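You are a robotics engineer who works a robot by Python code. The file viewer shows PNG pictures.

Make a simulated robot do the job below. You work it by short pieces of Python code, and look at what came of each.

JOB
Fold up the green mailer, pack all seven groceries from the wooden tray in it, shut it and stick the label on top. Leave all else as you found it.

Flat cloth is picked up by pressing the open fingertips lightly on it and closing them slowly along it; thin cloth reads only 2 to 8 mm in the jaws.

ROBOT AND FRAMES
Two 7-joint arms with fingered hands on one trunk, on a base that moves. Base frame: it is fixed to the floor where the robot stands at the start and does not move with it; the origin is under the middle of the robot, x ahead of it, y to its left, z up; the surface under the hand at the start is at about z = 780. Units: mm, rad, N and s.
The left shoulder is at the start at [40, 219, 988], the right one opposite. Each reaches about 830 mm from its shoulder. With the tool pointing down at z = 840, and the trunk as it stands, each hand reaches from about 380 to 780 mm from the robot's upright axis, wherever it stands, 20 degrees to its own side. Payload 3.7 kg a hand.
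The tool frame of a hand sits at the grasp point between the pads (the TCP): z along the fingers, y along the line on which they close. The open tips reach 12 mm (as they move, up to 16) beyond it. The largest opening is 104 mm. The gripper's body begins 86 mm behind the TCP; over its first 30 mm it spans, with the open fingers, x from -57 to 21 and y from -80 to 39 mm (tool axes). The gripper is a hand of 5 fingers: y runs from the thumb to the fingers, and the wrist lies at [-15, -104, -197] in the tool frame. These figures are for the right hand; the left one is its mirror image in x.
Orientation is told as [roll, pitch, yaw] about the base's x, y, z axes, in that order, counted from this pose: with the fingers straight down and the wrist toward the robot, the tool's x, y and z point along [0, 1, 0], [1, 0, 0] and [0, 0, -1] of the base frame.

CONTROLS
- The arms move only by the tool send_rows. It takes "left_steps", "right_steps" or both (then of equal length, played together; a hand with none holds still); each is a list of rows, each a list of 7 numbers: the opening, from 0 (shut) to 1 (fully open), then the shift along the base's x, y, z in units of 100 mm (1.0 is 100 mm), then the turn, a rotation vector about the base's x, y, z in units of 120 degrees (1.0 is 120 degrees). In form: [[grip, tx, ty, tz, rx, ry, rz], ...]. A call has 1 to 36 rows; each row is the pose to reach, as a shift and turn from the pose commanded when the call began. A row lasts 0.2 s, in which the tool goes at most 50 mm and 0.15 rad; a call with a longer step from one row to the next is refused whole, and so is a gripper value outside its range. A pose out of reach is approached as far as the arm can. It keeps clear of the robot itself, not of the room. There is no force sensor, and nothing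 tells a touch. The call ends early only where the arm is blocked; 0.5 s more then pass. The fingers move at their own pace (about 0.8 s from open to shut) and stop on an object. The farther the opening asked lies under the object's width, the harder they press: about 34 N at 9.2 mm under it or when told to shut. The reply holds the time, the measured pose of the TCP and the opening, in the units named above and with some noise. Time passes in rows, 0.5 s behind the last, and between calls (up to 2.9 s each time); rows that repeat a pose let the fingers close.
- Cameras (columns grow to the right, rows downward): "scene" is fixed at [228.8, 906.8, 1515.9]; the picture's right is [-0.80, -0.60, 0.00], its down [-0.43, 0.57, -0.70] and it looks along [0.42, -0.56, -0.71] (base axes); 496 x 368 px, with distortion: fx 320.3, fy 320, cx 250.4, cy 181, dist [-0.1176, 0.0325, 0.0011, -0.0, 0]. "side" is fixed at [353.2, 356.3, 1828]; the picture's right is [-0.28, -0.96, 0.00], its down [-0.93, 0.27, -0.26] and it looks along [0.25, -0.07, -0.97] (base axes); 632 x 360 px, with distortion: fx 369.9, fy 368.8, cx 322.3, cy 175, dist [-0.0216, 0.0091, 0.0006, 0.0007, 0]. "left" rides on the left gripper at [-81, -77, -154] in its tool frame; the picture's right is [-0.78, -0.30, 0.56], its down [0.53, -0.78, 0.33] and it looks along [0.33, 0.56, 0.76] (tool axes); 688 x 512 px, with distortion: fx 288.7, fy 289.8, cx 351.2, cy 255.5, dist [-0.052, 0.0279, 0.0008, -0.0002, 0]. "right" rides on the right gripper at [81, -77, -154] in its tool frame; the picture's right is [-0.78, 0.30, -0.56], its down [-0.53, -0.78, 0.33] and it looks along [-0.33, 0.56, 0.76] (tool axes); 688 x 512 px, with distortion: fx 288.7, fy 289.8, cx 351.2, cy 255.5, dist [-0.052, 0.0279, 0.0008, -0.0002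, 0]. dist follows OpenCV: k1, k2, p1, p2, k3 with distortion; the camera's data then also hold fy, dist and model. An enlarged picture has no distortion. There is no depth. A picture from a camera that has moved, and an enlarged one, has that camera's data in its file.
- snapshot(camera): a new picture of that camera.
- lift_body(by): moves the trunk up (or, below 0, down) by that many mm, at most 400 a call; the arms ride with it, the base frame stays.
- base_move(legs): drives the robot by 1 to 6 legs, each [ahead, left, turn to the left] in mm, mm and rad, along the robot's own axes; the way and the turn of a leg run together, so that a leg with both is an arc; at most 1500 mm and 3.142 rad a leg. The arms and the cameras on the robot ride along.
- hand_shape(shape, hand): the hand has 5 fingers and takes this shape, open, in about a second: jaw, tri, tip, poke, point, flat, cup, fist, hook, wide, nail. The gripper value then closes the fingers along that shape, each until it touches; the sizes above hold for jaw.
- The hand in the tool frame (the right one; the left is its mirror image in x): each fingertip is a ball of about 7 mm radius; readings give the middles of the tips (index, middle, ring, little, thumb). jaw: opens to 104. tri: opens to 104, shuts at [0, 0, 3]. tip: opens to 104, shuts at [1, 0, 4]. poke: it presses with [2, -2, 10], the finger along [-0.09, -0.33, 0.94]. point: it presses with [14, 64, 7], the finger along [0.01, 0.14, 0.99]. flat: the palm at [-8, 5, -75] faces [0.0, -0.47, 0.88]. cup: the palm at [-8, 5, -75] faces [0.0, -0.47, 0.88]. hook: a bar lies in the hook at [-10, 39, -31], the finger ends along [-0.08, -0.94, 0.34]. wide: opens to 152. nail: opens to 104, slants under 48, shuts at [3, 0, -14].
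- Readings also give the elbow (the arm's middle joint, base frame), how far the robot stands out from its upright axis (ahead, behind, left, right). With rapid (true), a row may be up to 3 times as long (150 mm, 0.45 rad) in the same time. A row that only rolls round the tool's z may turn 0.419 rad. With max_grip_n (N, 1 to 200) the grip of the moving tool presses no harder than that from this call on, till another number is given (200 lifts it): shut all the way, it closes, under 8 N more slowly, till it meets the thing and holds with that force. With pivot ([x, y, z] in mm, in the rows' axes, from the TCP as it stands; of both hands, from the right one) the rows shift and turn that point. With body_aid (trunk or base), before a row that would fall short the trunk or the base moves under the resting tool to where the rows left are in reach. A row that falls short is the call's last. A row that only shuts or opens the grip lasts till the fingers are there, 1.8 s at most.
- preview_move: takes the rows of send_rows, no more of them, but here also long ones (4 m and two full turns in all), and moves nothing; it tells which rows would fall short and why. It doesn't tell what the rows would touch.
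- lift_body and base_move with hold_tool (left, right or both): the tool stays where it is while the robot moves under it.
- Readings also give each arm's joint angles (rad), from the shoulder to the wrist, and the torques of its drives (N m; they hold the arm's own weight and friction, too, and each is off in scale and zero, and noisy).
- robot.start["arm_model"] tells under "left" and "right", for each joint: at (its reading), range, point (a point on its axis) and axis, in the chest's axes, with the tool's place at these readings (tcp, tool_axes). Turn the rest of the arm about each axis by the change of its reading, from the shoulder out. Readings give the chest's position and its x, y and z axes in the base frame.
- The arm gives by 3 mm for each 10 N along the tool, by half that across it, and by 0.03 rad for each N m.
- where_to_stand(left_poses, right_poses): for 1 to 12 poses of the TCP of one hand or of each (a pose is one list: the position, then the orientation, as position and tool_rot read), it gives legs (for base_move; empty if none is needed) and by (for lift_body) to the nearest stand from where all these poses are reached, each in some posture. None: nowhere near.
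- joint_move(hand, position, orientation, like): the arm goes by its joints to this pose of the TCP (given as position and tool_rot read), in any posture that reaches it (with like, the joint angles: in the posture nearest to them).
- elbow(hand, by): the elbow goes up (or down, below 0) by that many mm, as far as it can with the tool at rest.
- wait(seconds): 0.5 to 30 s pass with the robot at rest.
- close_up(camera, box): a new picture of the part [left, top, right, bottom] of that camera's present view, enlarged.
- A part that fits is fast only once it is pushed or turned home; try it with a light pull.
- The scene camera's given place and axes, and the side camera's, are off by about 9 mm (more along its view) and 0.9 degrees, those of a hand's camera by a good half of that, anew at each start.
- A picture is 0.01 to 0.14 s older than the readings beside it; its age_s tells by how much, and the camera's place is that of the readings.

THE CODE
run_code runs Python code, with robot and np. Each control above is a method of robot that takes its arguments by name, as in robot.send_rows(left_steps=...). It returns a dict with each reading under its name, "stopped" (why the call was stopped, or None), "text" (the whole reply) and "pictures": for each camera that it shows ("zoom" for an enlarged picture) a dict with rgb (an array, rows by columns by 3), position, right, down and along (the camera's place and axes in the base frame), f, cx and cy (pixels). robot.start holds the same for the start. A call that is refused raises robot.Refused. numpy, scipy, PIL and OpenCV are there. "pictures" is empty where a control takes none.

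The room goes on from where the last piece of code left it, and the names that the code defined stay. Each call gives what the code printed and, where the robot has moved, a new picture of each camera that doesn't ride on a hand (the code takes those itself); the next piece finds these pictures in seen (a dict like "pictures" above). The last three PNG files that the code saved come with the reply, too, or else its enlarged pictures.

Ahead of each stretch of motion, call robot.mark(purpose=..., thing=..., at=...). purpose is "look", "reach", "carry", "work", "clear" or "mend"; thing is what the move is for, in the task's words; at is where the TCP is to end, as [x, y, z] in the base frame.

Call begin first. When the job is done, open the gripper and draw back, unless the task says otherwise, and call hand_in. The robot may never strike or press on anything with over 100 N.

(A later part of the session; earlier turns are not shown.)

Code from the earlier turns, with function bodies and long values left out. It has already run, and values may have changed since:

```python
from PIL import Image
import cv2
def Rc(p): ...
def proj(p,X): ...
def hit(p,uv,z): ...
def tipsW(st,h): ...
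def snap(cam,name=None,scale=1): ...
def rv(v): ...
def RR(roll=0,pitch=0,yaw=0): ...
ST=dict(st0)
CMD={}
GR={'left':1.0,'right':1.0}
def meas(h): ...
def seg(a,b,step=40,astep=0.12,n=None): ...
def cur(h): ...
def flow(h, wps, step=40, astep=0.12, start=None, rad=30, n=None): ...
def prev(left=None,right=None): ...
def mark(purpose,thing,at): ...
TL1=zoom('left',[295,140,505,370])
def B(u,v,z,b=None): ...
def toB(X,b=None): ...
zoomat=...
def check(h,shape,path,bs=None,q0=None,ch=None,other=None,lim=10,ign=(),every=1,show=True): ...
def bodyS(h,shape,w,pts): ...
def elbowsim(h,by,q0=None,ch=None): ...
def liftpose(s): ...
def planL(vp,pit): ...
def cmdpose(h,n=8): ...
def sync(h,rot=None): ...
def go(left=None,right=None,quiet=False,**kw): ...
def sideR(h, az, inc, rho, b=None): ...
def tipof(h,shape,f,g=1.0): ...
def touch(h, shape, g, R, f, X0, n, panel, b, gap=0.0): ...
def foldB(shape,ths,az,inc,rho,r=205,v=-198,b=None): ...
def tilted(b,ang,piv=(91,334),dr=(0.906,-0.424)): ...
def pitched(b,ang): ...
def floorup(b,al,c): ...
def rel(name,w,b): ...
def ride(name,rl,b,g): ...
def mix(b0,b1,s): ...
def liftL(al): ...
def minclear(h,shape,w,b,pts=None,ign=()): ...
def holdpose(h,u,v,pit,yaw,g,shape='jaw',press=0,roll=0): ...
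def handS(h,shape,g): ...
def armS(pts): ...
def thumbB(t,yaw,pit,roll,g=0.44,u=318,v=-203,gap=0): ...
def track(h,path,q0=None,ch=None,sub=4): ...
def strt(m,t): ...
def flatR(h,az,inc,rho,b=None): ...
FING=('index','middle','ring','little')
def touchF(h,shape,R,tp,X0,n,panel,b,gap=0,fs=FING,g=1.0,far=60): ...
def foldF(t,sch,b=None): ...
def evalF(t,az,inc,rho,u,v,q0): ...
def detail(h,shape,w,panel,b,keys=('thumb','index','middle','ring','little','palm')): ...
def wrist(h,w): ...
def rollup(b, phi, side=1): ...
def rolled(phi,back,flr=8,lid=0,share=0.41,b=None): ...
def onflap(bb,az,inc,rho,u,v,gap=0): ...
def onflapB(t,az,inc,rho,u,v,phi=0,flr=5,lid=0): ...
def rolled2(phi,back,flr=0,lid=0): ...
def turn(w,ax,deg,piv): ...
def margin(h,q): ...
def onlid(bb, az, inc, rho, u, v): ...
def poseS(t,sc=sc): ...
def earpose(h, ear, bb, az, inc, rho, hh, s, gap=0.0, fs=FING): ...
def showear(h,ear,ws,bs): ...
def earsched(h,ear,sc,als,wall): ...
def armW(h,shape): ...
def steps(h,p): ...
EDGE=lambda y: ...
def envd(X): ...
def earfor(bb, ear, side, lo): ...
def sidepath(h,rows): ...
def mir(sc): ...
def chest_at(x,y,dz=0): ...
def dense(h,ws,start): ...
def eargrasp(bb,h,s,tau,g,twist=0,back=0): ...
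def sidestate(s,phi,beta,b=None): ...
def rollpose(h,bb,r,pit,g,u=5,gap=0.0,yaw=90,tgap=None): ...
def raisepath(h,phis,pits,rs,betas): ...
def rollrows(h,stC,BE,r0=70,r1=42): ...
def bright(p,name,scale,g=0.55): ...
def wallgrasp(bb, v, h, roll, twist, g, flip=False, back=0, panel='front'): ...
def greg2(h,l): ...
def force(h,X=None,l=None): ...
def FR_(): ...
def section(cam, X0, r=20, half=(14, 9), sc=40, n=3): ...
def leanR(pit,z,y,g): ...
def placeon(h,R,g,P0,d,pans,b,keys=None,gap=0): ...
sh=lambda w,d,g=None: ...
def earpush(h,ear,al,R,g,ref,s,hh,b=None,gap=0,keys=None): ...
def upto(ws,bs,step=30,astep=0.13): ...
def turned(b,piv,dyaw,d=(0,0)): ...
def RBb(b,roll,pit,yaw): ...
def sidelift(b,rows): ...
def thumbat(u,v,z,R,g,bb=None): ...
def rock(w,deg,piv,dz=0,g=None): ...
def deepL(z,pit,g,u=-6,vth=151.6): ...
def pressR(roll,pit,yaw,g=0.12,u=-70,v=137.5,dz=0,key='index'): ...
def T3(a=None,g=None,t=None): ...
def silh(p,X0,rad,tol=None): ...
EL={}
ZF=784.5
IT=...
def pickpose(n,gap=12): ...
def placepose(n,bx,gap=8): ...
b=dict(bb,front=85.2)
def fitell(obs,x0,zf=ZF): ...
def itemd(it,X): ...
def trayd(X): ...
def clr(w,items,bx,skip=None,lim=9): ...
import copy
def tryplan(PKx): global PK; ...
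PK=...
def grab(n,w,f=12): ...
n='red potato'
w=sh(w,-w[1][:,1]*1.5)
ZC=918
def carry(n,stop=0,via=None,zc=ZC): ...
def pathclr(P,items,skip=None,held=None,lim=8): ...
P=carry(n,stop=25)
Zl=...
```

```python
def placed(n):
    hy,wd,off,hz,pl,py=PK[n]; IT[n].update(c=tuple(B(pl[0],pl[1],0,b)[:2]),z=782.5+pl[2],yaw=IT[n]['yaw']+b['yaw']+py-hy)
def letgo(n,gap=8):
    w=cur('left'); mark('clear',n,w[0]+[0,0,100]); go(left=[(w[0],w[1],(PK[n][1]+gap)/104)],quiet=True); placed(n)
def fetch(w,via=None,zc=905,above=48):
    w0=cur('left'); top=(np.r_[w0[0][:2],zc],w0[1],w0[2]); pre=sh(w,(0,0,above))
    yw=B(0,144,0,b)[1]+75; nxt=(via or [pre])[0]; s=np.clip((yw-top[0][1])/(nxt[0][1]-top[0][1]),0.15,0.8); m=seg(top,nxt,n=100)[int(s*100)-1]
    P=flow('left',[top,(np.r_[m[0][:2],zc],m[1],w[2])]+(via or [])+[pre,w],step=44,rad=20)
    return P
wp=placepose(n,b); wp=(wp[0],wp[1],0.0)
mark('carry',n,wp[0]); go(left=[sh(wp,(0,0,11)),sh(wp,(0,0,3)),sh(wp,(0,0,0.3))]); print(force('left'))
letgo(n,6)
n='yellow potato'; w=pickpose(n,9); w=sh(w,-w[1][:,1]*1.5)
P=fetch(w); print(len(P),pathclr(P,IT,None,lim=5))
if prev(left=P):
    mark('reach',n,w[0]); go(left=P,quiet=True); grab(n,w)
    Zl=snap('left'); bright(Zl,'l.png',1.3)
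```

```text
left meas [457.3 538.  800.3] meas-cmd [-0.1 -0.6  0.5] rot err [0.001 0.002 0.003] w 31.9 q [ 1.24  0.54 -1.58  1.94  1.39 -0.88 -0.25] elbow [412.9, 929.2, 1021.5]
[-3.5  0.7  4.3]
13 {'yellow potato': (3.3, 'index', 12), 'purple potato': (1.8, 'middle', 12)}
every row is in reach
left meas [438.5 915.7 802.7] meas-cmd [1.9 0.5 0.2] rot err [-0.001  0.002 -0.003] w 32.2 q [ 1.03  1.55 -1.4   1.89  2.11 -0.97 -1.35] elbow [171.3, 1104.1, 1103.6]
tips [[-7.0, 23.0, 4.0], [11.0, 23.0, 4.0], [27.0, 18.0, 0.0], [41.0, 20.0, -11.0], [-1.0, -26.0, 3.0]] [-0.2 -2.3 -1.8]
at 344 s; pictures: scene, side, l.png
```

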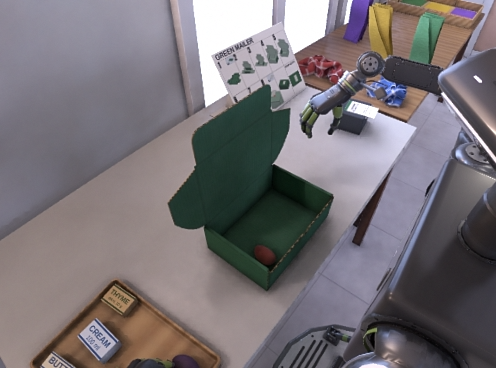

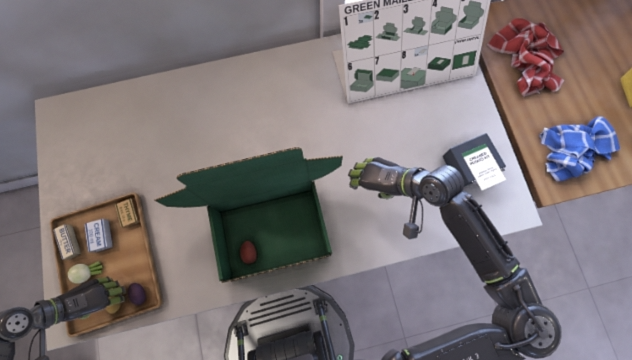

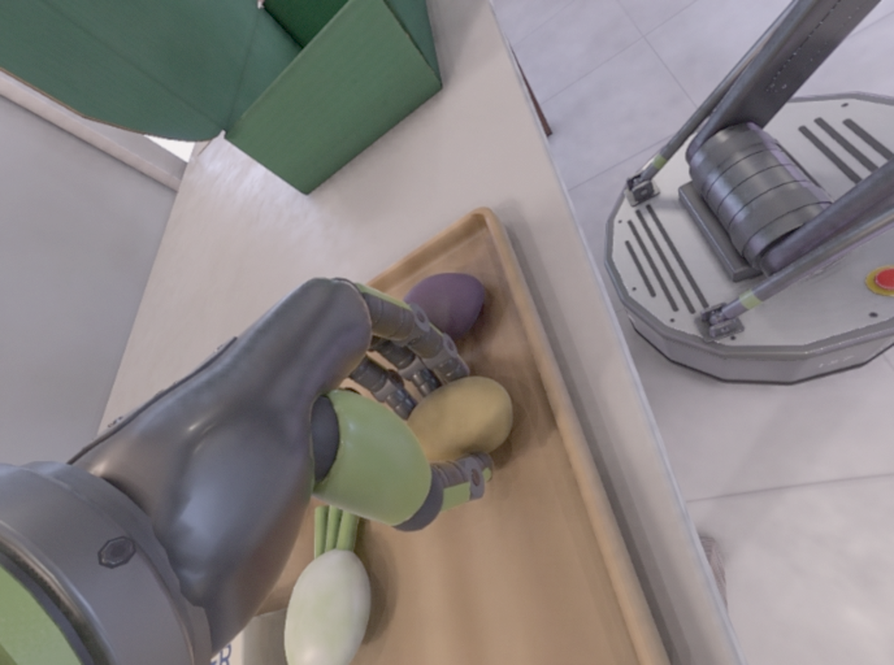

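```python
Fl=zoomat('left',np.array([535,985,801.]),60); Pl=zoomat('left',np.array([440,849,801.]),55)
P=carry(n); print(len(P),pathclr(P,IT,n,40,lim=5))
if prev(left=P):
    mark('carry',n,placepose(n,b)[0]); go(left=P); print(force('left'))
    letgo(n,4)
X0=np.r_[IT['purple potato']['c'],800.]; Z=zoomat('side',X0,55); Z2=zoomat('scene',X0,55)
c1=silh(Z,X0,31); e=cv2.fitEllipse(c1.astype(np.float32)); cc=hit(Z,np.array(e[0]),800)[0]; a=np.radians(e[2]+90); dd=hit(Z,np.array(e[0])+20*np.array([np.cos(a),np.sin(a)]),800)[0]-cc; print('purple',cc.round(1),np.degrees(np.arctan(dd[1]/dd[0])).round(1))
G2=zoomat('side',np.array([560,930,800.]),185); bright(G2,'a.png',1.6); bright(Fl,'f.png',1.3)
```

```text
17 {}
every row is in reach
left meas [453.6 469.1 801.1] meas-cmd [-0.9  0.4  0.3] rot err [-0.004 -0.001  0.001] w 31.9 q [ 1.28  0.33 -1.61  1.83  1.34 -0.87 -0.12] elbow [438.1, 866.2, 1023.3]
[-4.7  2.4  5.5]
purple [433.4 844.  800. ] -65.0
at 350 s; pictures: scene, side, a.png, f.png
```

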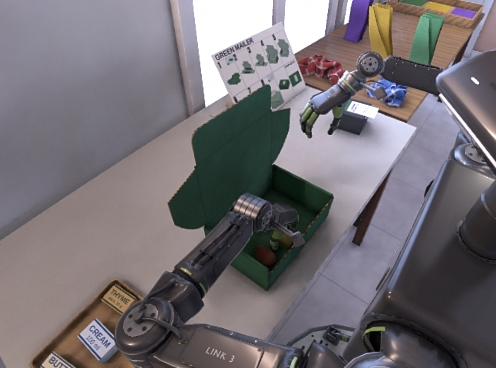

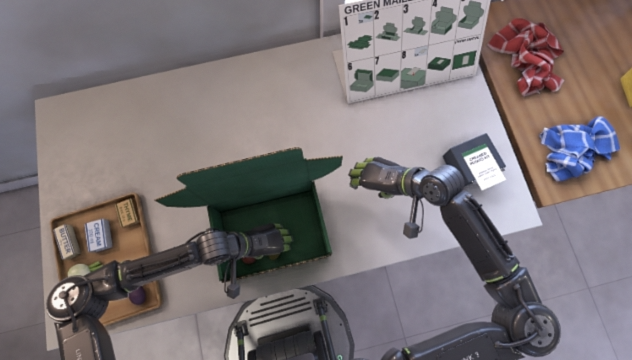

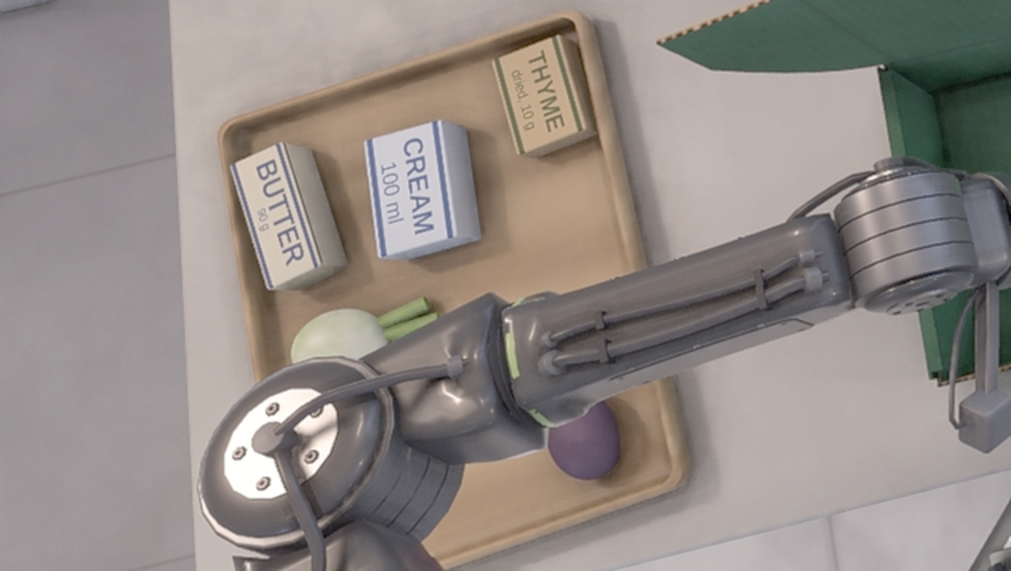

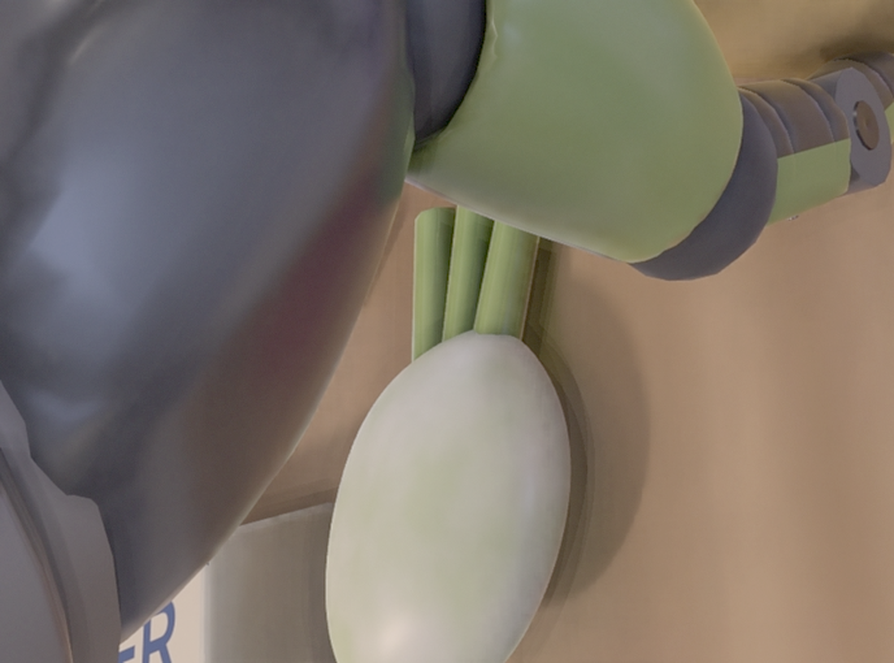

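```python
n='purple potato'; w=pickpose(n,11)
P=fetch(w); print(len(P),pathclr(P,IT,None,lim=4))
if prev(left=P):
    mark('reach',n,w[0]); go(left=P,quiet=True); grab(n,w)
    Zl=snap('left'); bright(Zl,'l.png',1.1)
    if 28<ST['left_grip_width']<46:
        P=carry(n); print(len(P),pathclr(P,IT,n,40,lim=5))
        if prev(left=P):
            mark('carry',n,placepose(n,b)[0]); go(left=P); print(force('left'))
            if ST['left_grip_width']>26: letgo(n,4)
            Zl=snap('left'); bright(Zl,'m.png',1.3)
```

```text
13 {}
every row is in reach
left meas [438.  849.2 802.7] meas-cmd [1.1 1.  0.2] rot err [0.003 0.003 0.   ] w 34.6 q [ 1.05  1.47 -1.43  2.05  1.92 -0.85 -1.04] elbow [191.4, 1097.6, 1091.5]
tips [[-6.0, 23.0, 4.0], [11.0, 24.0, 4.0], [28.0, 20.0, -0.0], [43.0, 20.0, -12.0], [-1.0, -27.0, 3.0]] [-1.2 -2.5  0.9]
17 {}
every row is in reach
left meas [452.4 398.  802. ] meas-cmd [ 0.8 -0.7  1.2] rot err [-0.    -0.001 -0.001] w 33.6 q [ 1.3   0.1  -1.63  1.65  1.32 -0.86 -0.06] elbow [448.3, 797.0, 1021.8]
[-4.   3.3  5.5]
at 360 s; pictures: scene, side, l.png, m.png
```

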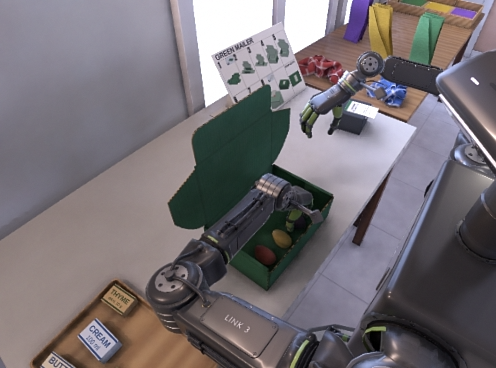

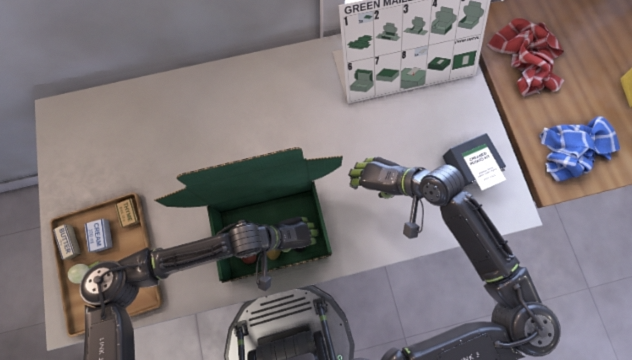

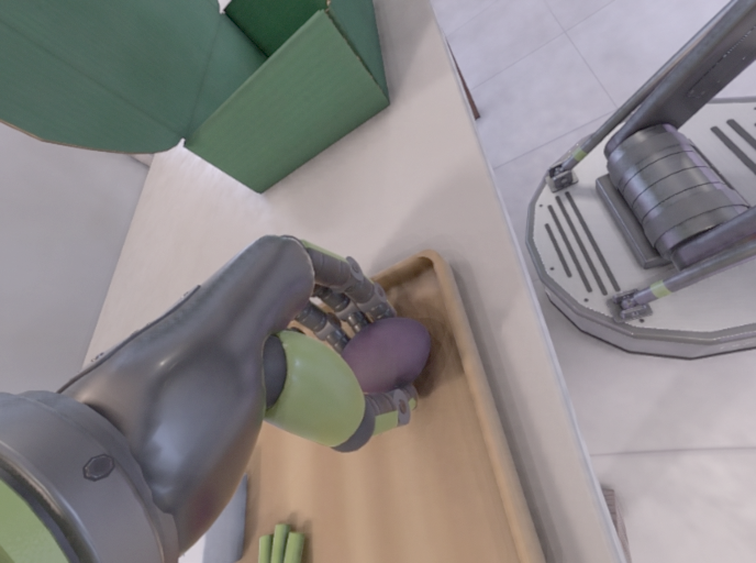

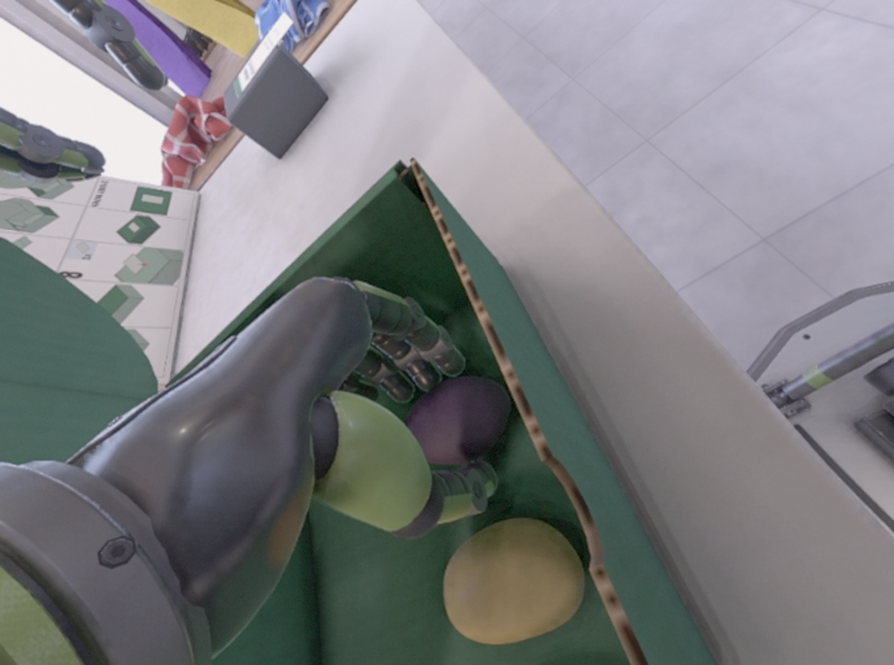

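```python
TILT={'butter':10,'cream':10,'fennel':10}
def tl(n): return rv([0,np.radians(TILT.get(n,0)),0])
def pickpose(n,gap=12):
    hy,wd,off,hz,pl,py=PK[n]; R=RR(0,0,hy); return (np.r_[IT[n]['c'],ZF+hz]-R[:,0]*off,R@tl(n),(wd+gap)/104)
def placepose(n,bx,gap=8):
    hy,wd,off,hz,pl,py=PK[n]; R=RBb(bx,0,0,py); return (B(pl[0],pl[1],782.5+pl[2]+hz,bx)-R[:,0]*off,R@tl(n),(wd+gap)/104)
PK.update({'butter':(-79.2,34.5,6,19,(41,79,0),-90),'cream':(-90,49,7,20,(42,12,0),-90),'fennel':(2,50,3,18,(44,-62,0),-90)})
GOODS_TOP=816
n='butter'; print('wrist u',toB(wrist('left',placepose(n,b)),b).round(0))
w=pickpose(n,11); w=sh(w,w[1][:,1]*0.5)
via=[(np.array([500,790,905.]),w[1],w[2])]
P=fetch(w,via); print(len(P),pathclr(P,IT,None,lim=5))
tr=check('left','jaw',P,bs=b,lim=12,ign=('goods','tray','floor','table'))
sv=(CMD['left'],GR['left']); CMD['left']=w[:2]; GR['left']=0
P2=carry(n,via=[(np.array([545,850,880.]),w[1],0.0)]); CMD['left'],GR['left']=sv
print(len(P2),pathclr(P2,IT,n,34.5,lim=6)); tr2=check('left','jaw',[(a,c,0.33) for a,c,_ in P2],bs=b,q0=tr[-1][0],lim=12,ign=('goods','tray','floor','table'))
prev(left=P)
```

```text
wrist u [ 16. 183. 998.]
20 {'rim': (1.4, 'thumb', 19), 'butter': (4.9, 'thumb', 19)}
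left 20 rows; maxerr 0.0 margin [1.5  0.52 0.97 0.33 0.67 0.73 1.23] elbow z min 1038 end q [ 1.21  1.08 -1.37  0.93  2.19 -1.26 -1.77] 
    []
18 {}
left 18 rows; maxerr 0.0 margin [1.47 0.92 0.97 0.54 0.69 0.72 1.28] elbow z min 1037 end q [ 1.3   0.52 -1.6   1.77  1.4  -0.8  -0.43] 
    []
every row is in reach
at 360 s; pictures: scene, side
```

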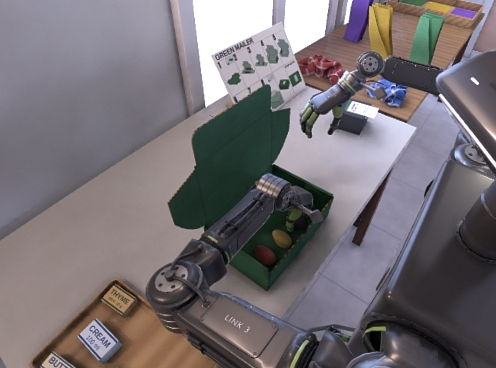

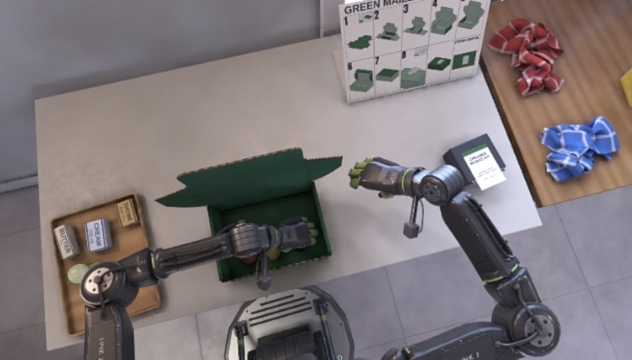

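```python
def itemov(p,name,scale=1.5,names=None,gain=1.0):
    im=np.array(Image.fromarray(p['rgb']).resize((int(p['rgb'].shape[1]*scale),int(p['rgb'].shape[0]*scale)),Image.LANCZOS)); im=np.clip(im*gain,0,255).astype('uint8')
    for n_ in names or IT:
        it=IT[n_]; Rz=rv([0,0,np.radians(it['yaw'])]); a,c,h=np.array(it['size'])/2; c0=np.r_[it['c'],it['z']+h]
        if it['kind']=='b': L=[[(a,c,h),(a,-c,h),(-a,-c,h),(-a,c,h),(a,c,h)]]+[[(sx*a,sy*c,h),(sx*a,sy*c,-h)] for sx in(1,-1) for sy in(1,-1)]
        else: t=np.linspace(0,2*np.pi,30); L=[np.c_[a*np.cos(t),c*np.sin(t),0*t]]
        for l in L:
            l=np.array(l,float); l=np.vstack([np.linspace(p0,p1,6) for p0,p1 in zip(l[:-1],l[1:])]); X=c0+l@Rz.T
            if ((X-p['position'])@Rc(p)[2]).min()<20: continue
            q=(proj(p,X)+0.5)*scale-0.5
            if np.abs(q).max()<4000: cv2.polylines(im,[(q*16).astype(np.int32)],False,(255,0,0),1,cv2.LINE_AA,4)
    Image.fromarray(im).save(name)
P=fetch(sh(w,(0,0,30)),via,above=22)
mark('reach',n,w[0]); go(left=P)
Zl=snap('left'); itemov(Zl,'l.png',1.5,gain=1.2); Z=zoomat('left',np.r_[IT[n]['c'],800],70); itemov(Z,'z.png',1.5,[n,'cream','fennel'],gain=1.2)
Zs_=zoomat('side',B(0,0,800,b),120); itemov(Zs_,'a.png',1.6,gain=1.6)
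```

```text
left meas [ 624.6 1012.7  832.1] meas-cmd [-0.7 -0.5 -1.4] rot err [ 0.002  0.005 -0.003] w 45.7 q [ 1.25  1.11 -1.33  1.    2.13 -1.3  -1.69] elbow [298.7, 1060.2, 1068.2]
at 365 s; pictures: scene, side, l.png, z.png, a.png
```

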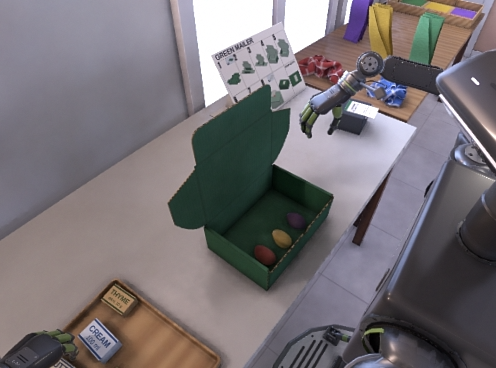

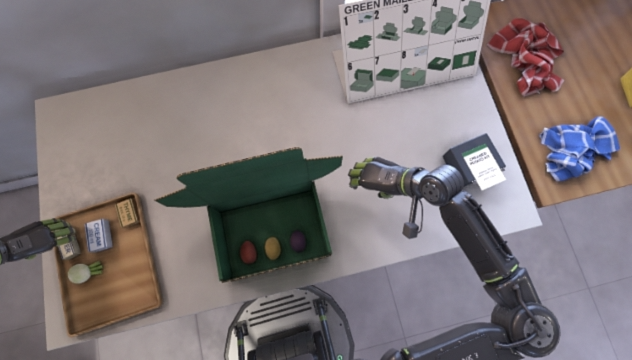

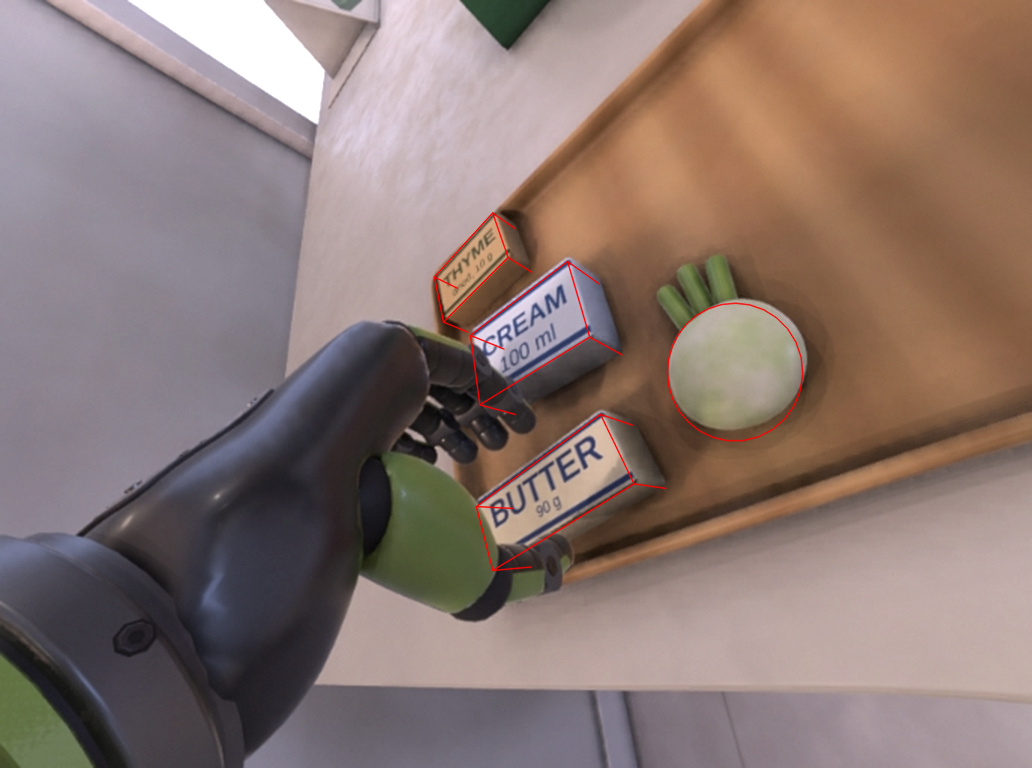

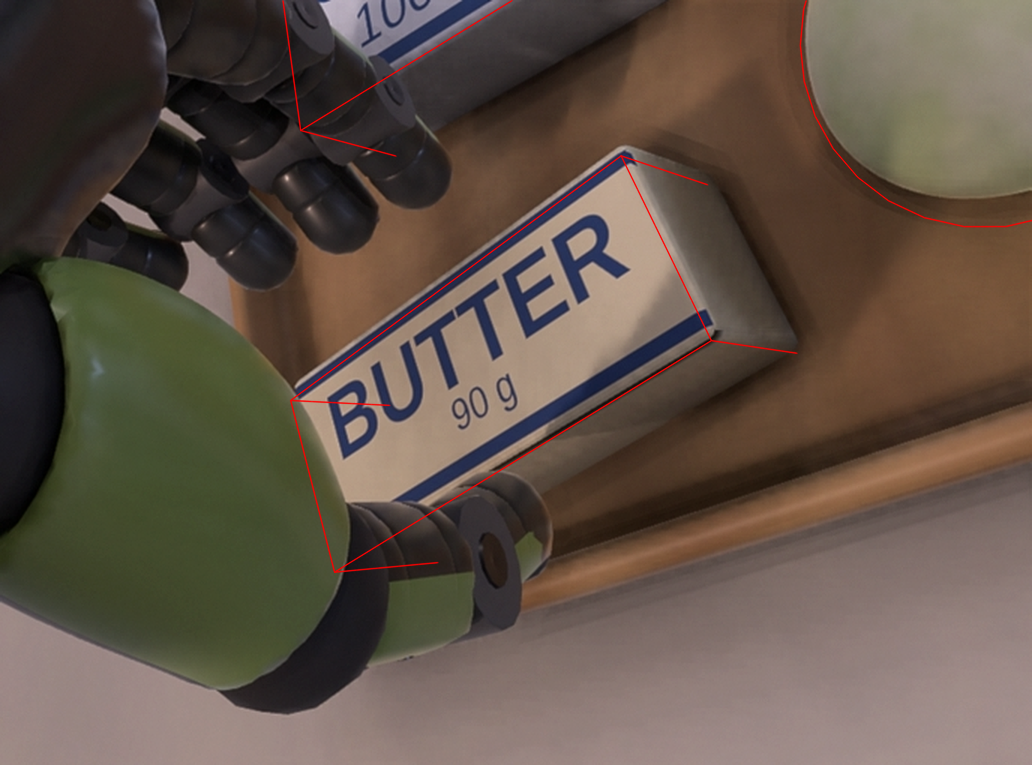

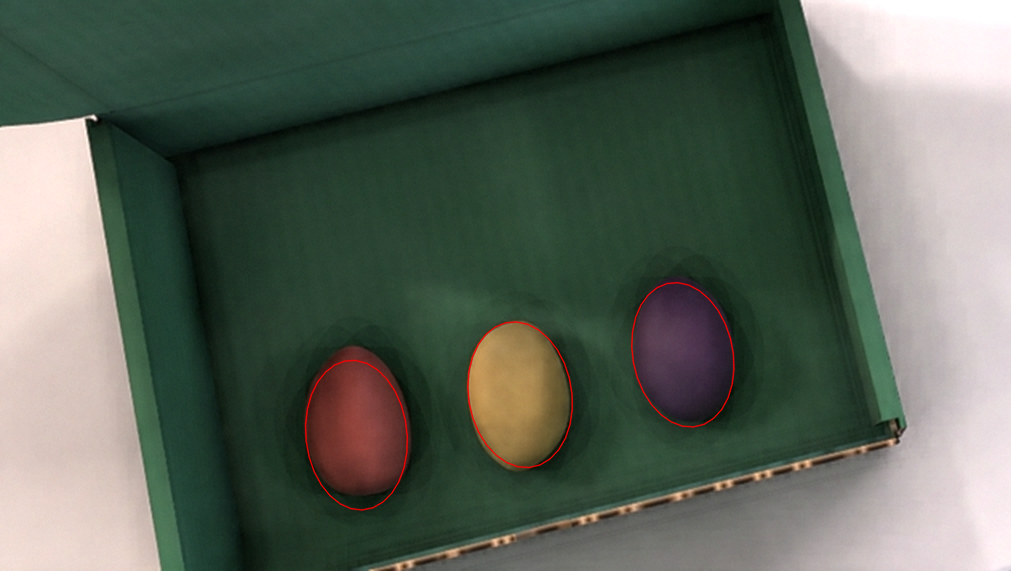

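```python
X0=np.array([535,990,801.]); Fl=zoomat('left',X0,60); Fs=zoomat('side',X0,55)
EL['fen']=fitell([(Fs,silh(Fs,X0,30)),(Fl,silh(Fl,X0,29)),(TL1,silh(TL1,X0,30))],np.r_[X0,29,25,17,1.5])
IT['red potato']['c']=tuple(np.array(IT['red potato']['c'])+[6,0])
PK['butter']=(-79.2,35.5,6,19,(45,79,0),-90)
w=sh(w,w[1][:,1]*0.5)
go(left=[sh(w,(0,0,16)),sh(w,(0,0,4)),w],quiet=True); grab(n,w,10)
Zl=snap('left'); bright(Zl,'l.png',1.1)
if 28<ST['left_grip_width']<42:
    P=carry(n,via=[(np.array([545,850,880.]),w[1],0.0)],stop=30); print(len(P),pathclr(P,IT,n,35,lim=5))
    if prev(left=P):
        mark('carry',n,placepose(n,b)[0]); go(left=P)
        Zl=snap('left'); bright(Zl,'m.png',1.3)
```

```text
[534.3 990.3 802.3  27.3  25.3  18. ] 60.2 0.72
left meas [ 625.4 1011.   804.3] meas-cmd [ 0.  -1.7  0.8] rot err [ 0.002  0.005 -0.003] w 34.0 q [ 1.2   1.08 -1.36  0.96  2.17 -1.25 -1.74] elbow [301.6, 1056.3, 1055.4]
tips [[-6.0, 22.0, 4.0], [11.0, 20.0, 4.0], [28.0, 21.0, 0.0], [43.0, 20.0, -12.0], [-0.0, -28.0, 3.0]] [-0.4  1.9 -0.4]
15 {}
every row is in reach
left meas [544.2 537.2 831.7] meas-cmd [ 0.7 -1.8  0.2] rot err [-0.005 -0.001 -0.004] w 29.4 q [ 1.34  0.5  -1.55  1.78  1.44 -0.86 -0.42] elbow [424.5, 922.1, 1049.6]
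at 371 s; pictures: scene, side, l.png, m.png
```

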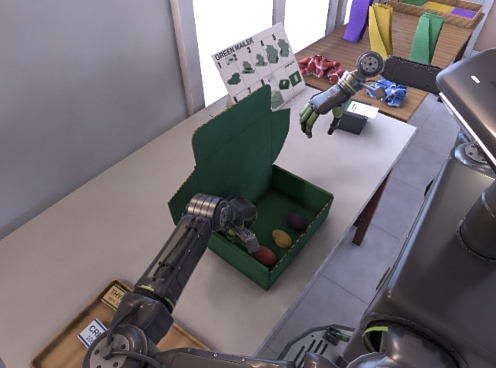

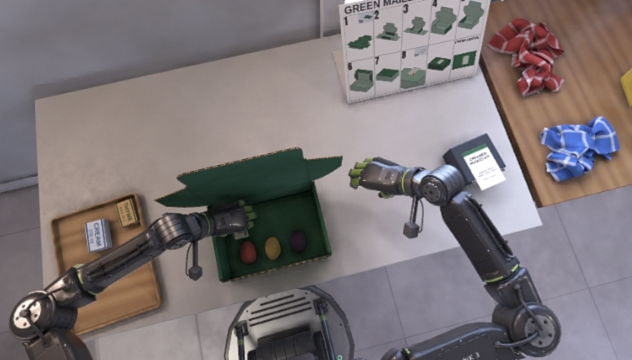

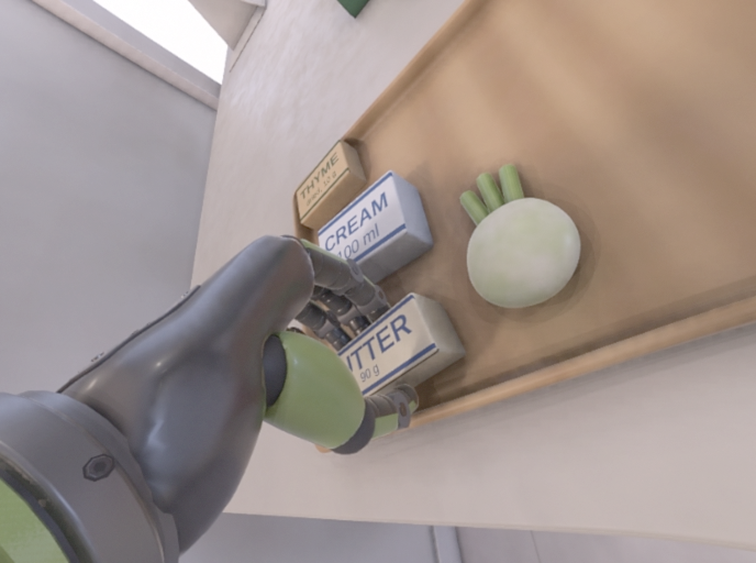

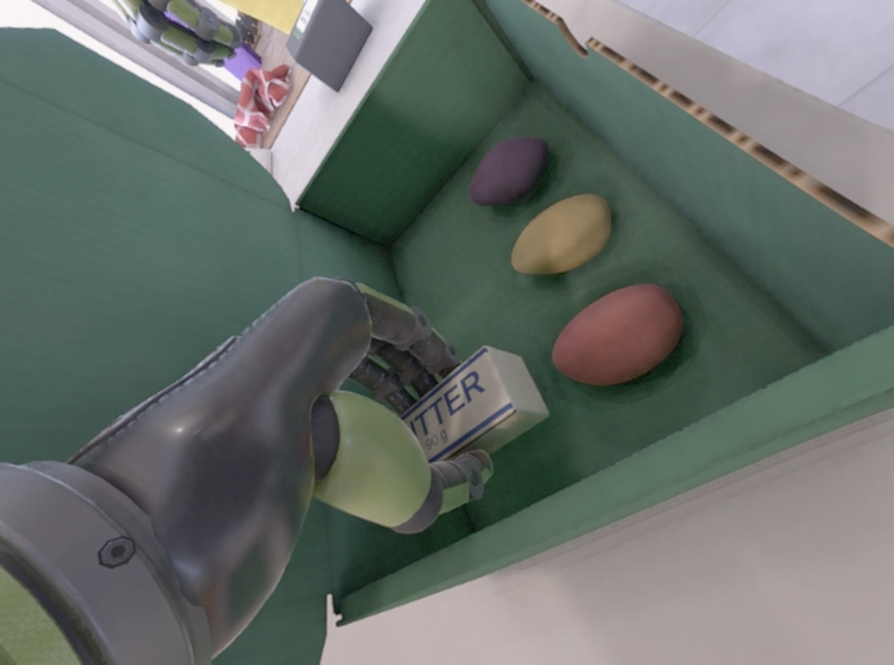

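```python
wp=placepose(n,b); wp=(wp[0],wp[1],0.0)
go(left=[sh(wp,(0,0,14)),sh(wp,(0,0,4)),sh(wp,(0,0,0.6))]); letgo(n,8)
n='cream'; PK[n]=(-90,49.5,7,20,(44,13,0),-90); w=pickpose(n,12)
P=fetch(w,[(np.array([535,760,905.]),w[1],w[2])]); print(len(P),pathclr(P,IT,None,lim=4))
tr=check('left','jaw',P,bs=b,lim=10,ign=('goods','tray','floor','table'))
if prev(left=P):
    mark('reach',n,w[0]); go(left=P,quiet=True); grab(n,w,10)
    Zl=snap('left'); bright(Zl,'l.png',1.1)
    Zs_=zoomat('side',B(0,0,800,b),120); itemov(Zs_,'a.png',1.6,gain=1.6)
```

```text
left meas [544.4 538.8 802.4] meas-cmd [ 0.9 -0.2  0.3] rot err [-0.005 -0.001 -0.002] w 29.4 q [ 1.31  0.5  -1.6   1.75  1.41 -0.8  -0.45] elbow [424.5, 915.2, 1036.6]
14 {}
left 14 rows; maxerr 0.0 margin [1.49 0.91 0.99 0.55 0.73 0.76 1.31] elbow z min 1051 end q [ 1.21  1.06 -1.38  1.19  2.13 -1.21 -1.69] 
    []
every row is in reach
left meas [619.4 926.6 805.1] meas-cmd [ 2.3 -0.3  0.6] rot err [ 0.003 -0.001 -0.004] w 47.7 q [ 1.2   1.06 -1.36  1.19  2.11 -1.22 -1.68] elbow [313.7, 1050.4, 1057.4]
tips [[-6.0, 31.0, 5.0], [11.0, 31.0, 4.0], [28.0, 31.0, -0.0], [42.0, 30.0, -12.0], [-1.0, -33.0, 3.0]] [-0.  -1.1  0.6]
at 378 s; pictures: scene, side, l.png, a.png
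```

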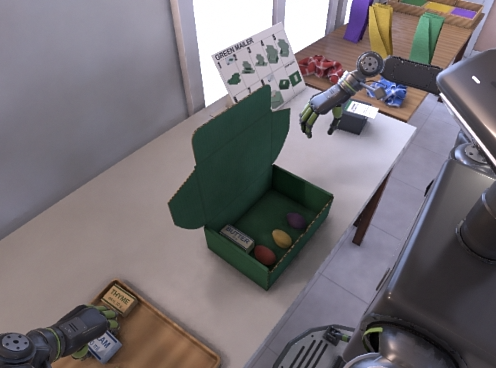

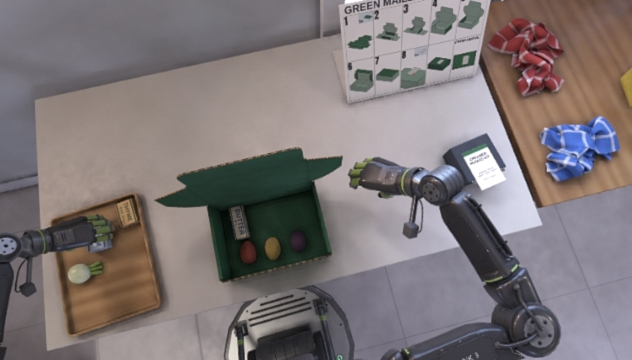

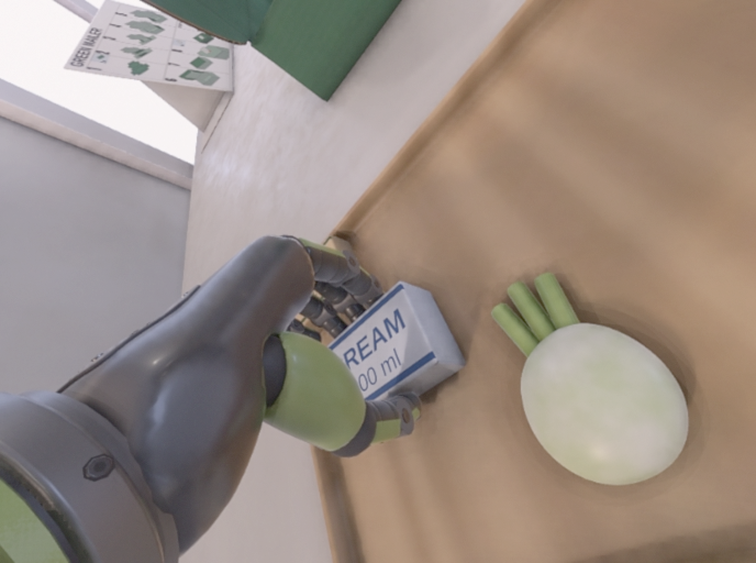

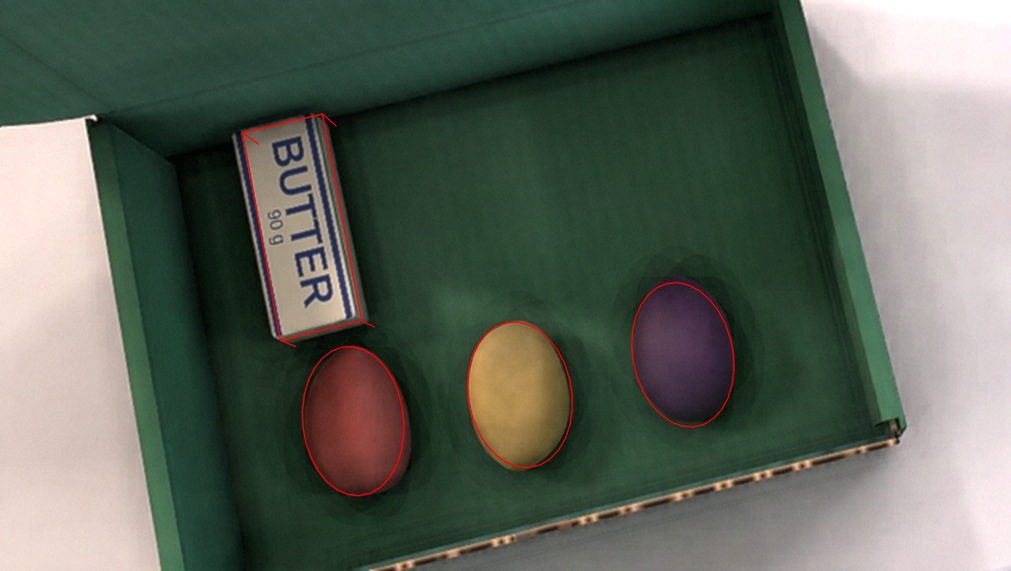

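```python
X0=np.array([535,990,801.]); Fl2=zoomat('left',X0,60)
EL['fen']=fitell([(Fs,silh(Fs,X0,30)),(Fl,silh(Fl,X0,29)),(Fl2,silh(Fl2,X0,30)),(TL1,silh(TL1,X0,30))],np.r_[X0,29,25,17,1.5])
IT['fennel'].update(c=tuple(EL['fen'][:2]),size=(56,50,35)); PK['fennel']=(1,50,4,19,(52,-62,0),-90)
P=carry(n,via=[(np.array([560,810,880.]),w[1],0.0)]); print(len(P),pathclr(P,IT,n,49,lim=5))
tr=check('left','jaw',[(a,c,0.47) for a,c,_ in P],bs=b,lim=10,ign=('goods','tray','floor','table'))
if prev(left=P):
    mark('carry',n,placepose(n,b)[0]); go(left=P)
    if ST['left_grip_width']>38:
        letgo(n,6)
        n='fennel'; w=pickpose(n,14)
        P=fetch(w,[(np.array([520,800,905.]),RR(0,0,-40)@tl(n),w[2])]); print(len(P),pathclr(P,IT,None,lim=4)); steps('left',P)
        tr=check('left','jaw',P,bs=b,lim=10,ign=('goods','tray','floor','table')); print(clr(placepose(n,b),IT,b,n))
        ok=prev(left=P)
```

```text
[534.4 989.9 802.5  27.1  25.1  18.8] 61.6 0.75
17 {}
left 17 rows; maxerr 0.0 margin [1.45 0.71 0.94 0.61 0.76 0.76 1.37] elbow z min 1037 end q [ 1.32  0.31 -1.63  1.64  1.35 -0.79 -0.32] 
    []
every row is in reach
left meas [538.6 471.5 802.3] meas-cmd [-0.2 -1.7 -0.5] rot err [0.003 0.004 0.002] w 45.6 q [ 1.33  0.3  -1.63  1.65  1.35 -0.79 -0.31] elbow [446.9, 858.5, 1040.5]
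18 {}
steps [26, 43, 38, 42, 42, 42, 42, 42, 42, 42, 35, 32, 32, 32, 32, 32, 38, 17] [0.0, 0.0, 0.05, 0.12, 0.12, 0.12, 0.12, 0.12, 0.12, 0.12, 0.12, 0.12, 0.12, 0.12, 0.12, 0.12, 0.06, 0.0]
left 18 rows; maxerr 0.0 margin [1.45 0.72 0.88 0.23 1.39 1.03 2.13] elbow z min 1054 end q [ 1.29  1.5  -1.69  2.02  0.74 -0.84  0.87] 
    []
{'floor': (7.4, 'index'), 'back': (2.8, 'little'), 'lid': (8.2, 'little'), 'cream': (5.9, 'thumb')}
every row is in reach
at 384 s; pictures: scene, side, 1699_zoom.png
```

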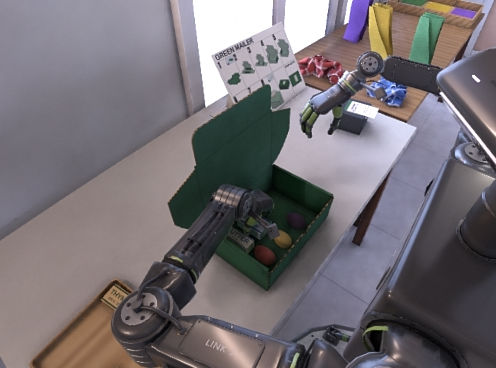

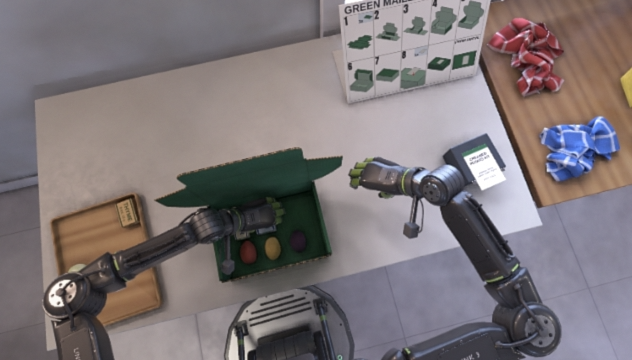

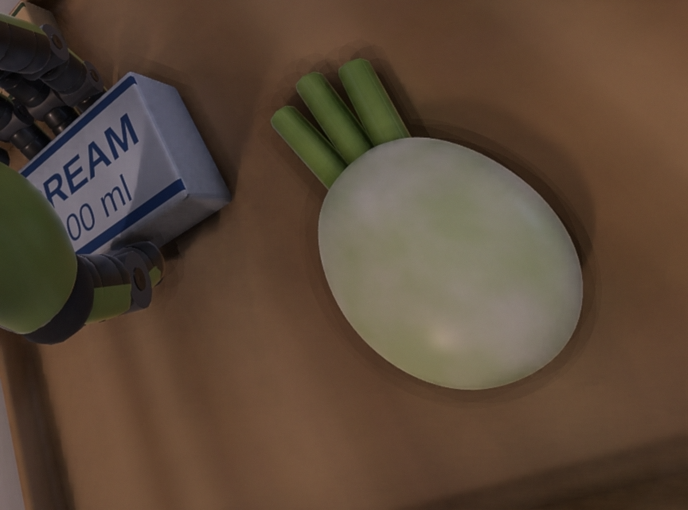

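```python
PK['fennel']=(1,50,4,19,(49,-63,0),-90)
mark('reach',n,w[0]); go(left=P,quiet=True); grab(n,w,12)
Zl=snap('left'); itemov(Zl,'l.png',1.3,gain=1.3)
Zs_=zoomat('side',B(0,0,800,b),120); itemov(Zs_,'a.png',1.6,gain=1.6)
P=carry(n,via=[(np.array([520,800,895.]),RR(0,0,-52)@tl(n),0.0)],stop=32); print(len(P),pathclr(P,IT,n,48,lim=5))
tr=check('left','jaw',[(a,c,0.47) for a,c,_ in P],bs=b,lim=10,ign=('goods','tray','floor','table'))
```

```text
left meas [534.3 986.5 803.9] meas-cmd [-0.1  0.6  0.4] rot err [-0.001 -0.001 -0.004] w 44.6 q [ 1.21  1.49 -1.6   2.03  0.73 -0.86  0.87] elbow [188.8, 1098.9, 1098.8]
tips [[-6.0, 26.0, 4.0], [10.0, 29.0, 5.0], [26.0, 24.0, 0.0], [42.0, 27.0, -12.0], [0.0, -33.0, 3.0]] [-3.  -1.5  3.7]
21 {}
left 21 rows; maxerr 0.0 margin [1.48 0.48 1.   0.29 1.43 0.99 2.2 ] elbow z min 1045 end q [ 1.35  0.08 -1.56  1.45  1.35 -0.87 -0.29] 
    [((7.1, 20), ('little', 'back')), ((8.0, 19), ('little', 'lid'))]
at 390 s; pictures: scene, side, l.png, a.png
```

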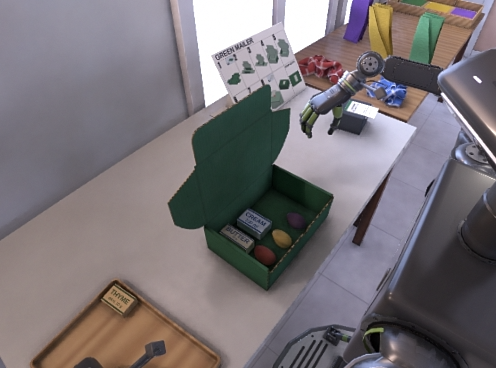

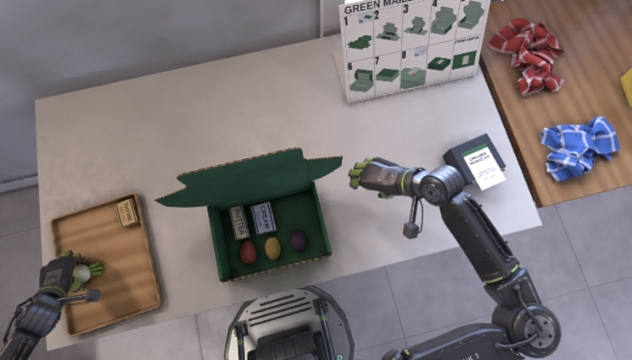

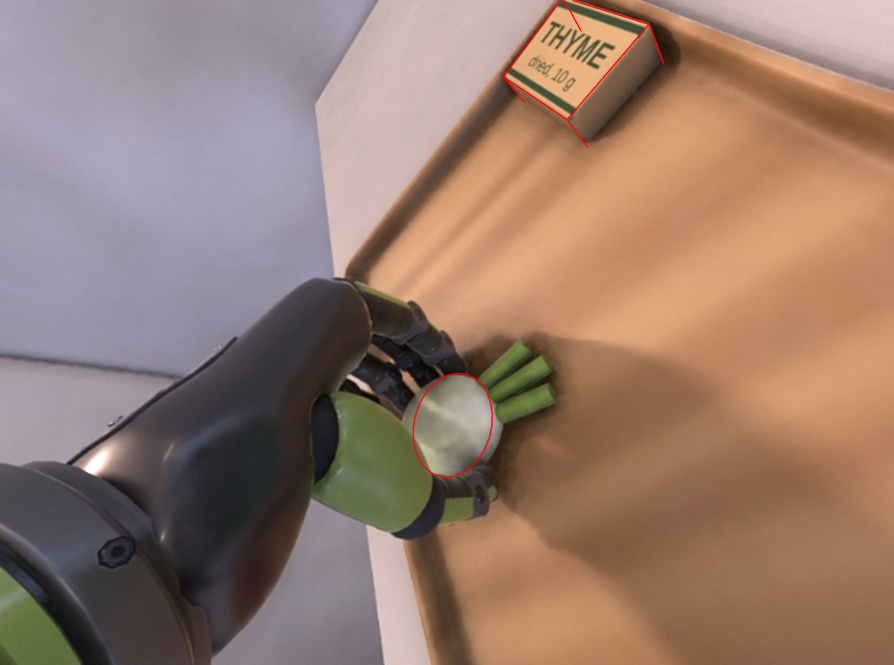

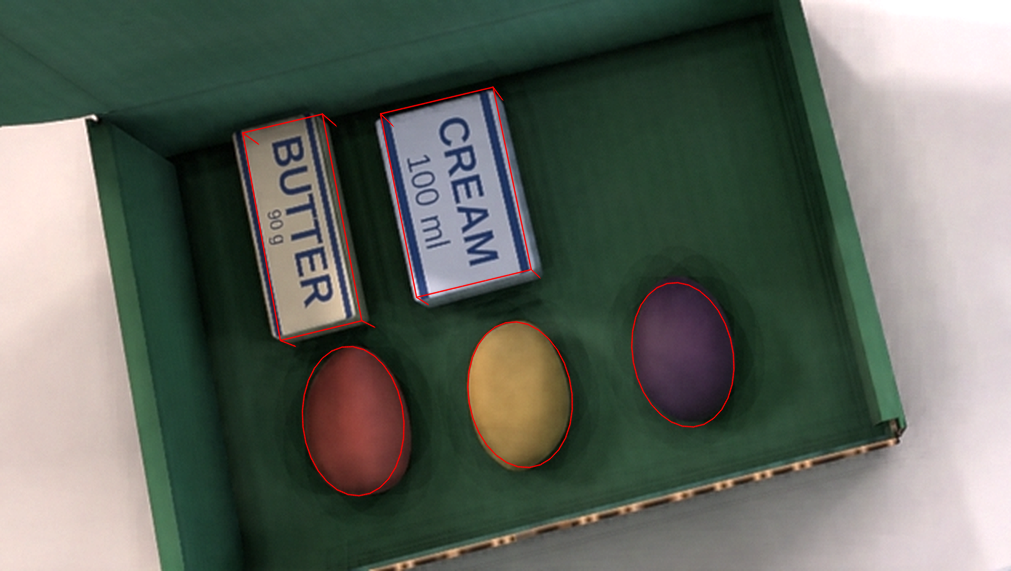

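```python
Tl=zoomat('left',np.array([675,845,798.]),60)
if prev(left=P):
    mark('carry',n,placepose(n,b)[0]); go(left=P)
    Zl=snap('left'); bright(Zl,'l.png',1.3)
    itemov(Tl,'t.png',1.4,['thyme'],gain=1.2)
```

```text
every row is in reach
left meas [544.4 395.7 831.7] meas-cmd [ 0.8 -1.2 -1.8] rot err [-0.002 -0.     0.   ] w 39.7 q [ 1.4   0.07 -1.62  1.45  1.4  -0.82 -0.27] elbow [457.5, 785.4, 1057.0]
at 395 s; pictures: scene, side, l.png, t.png
```

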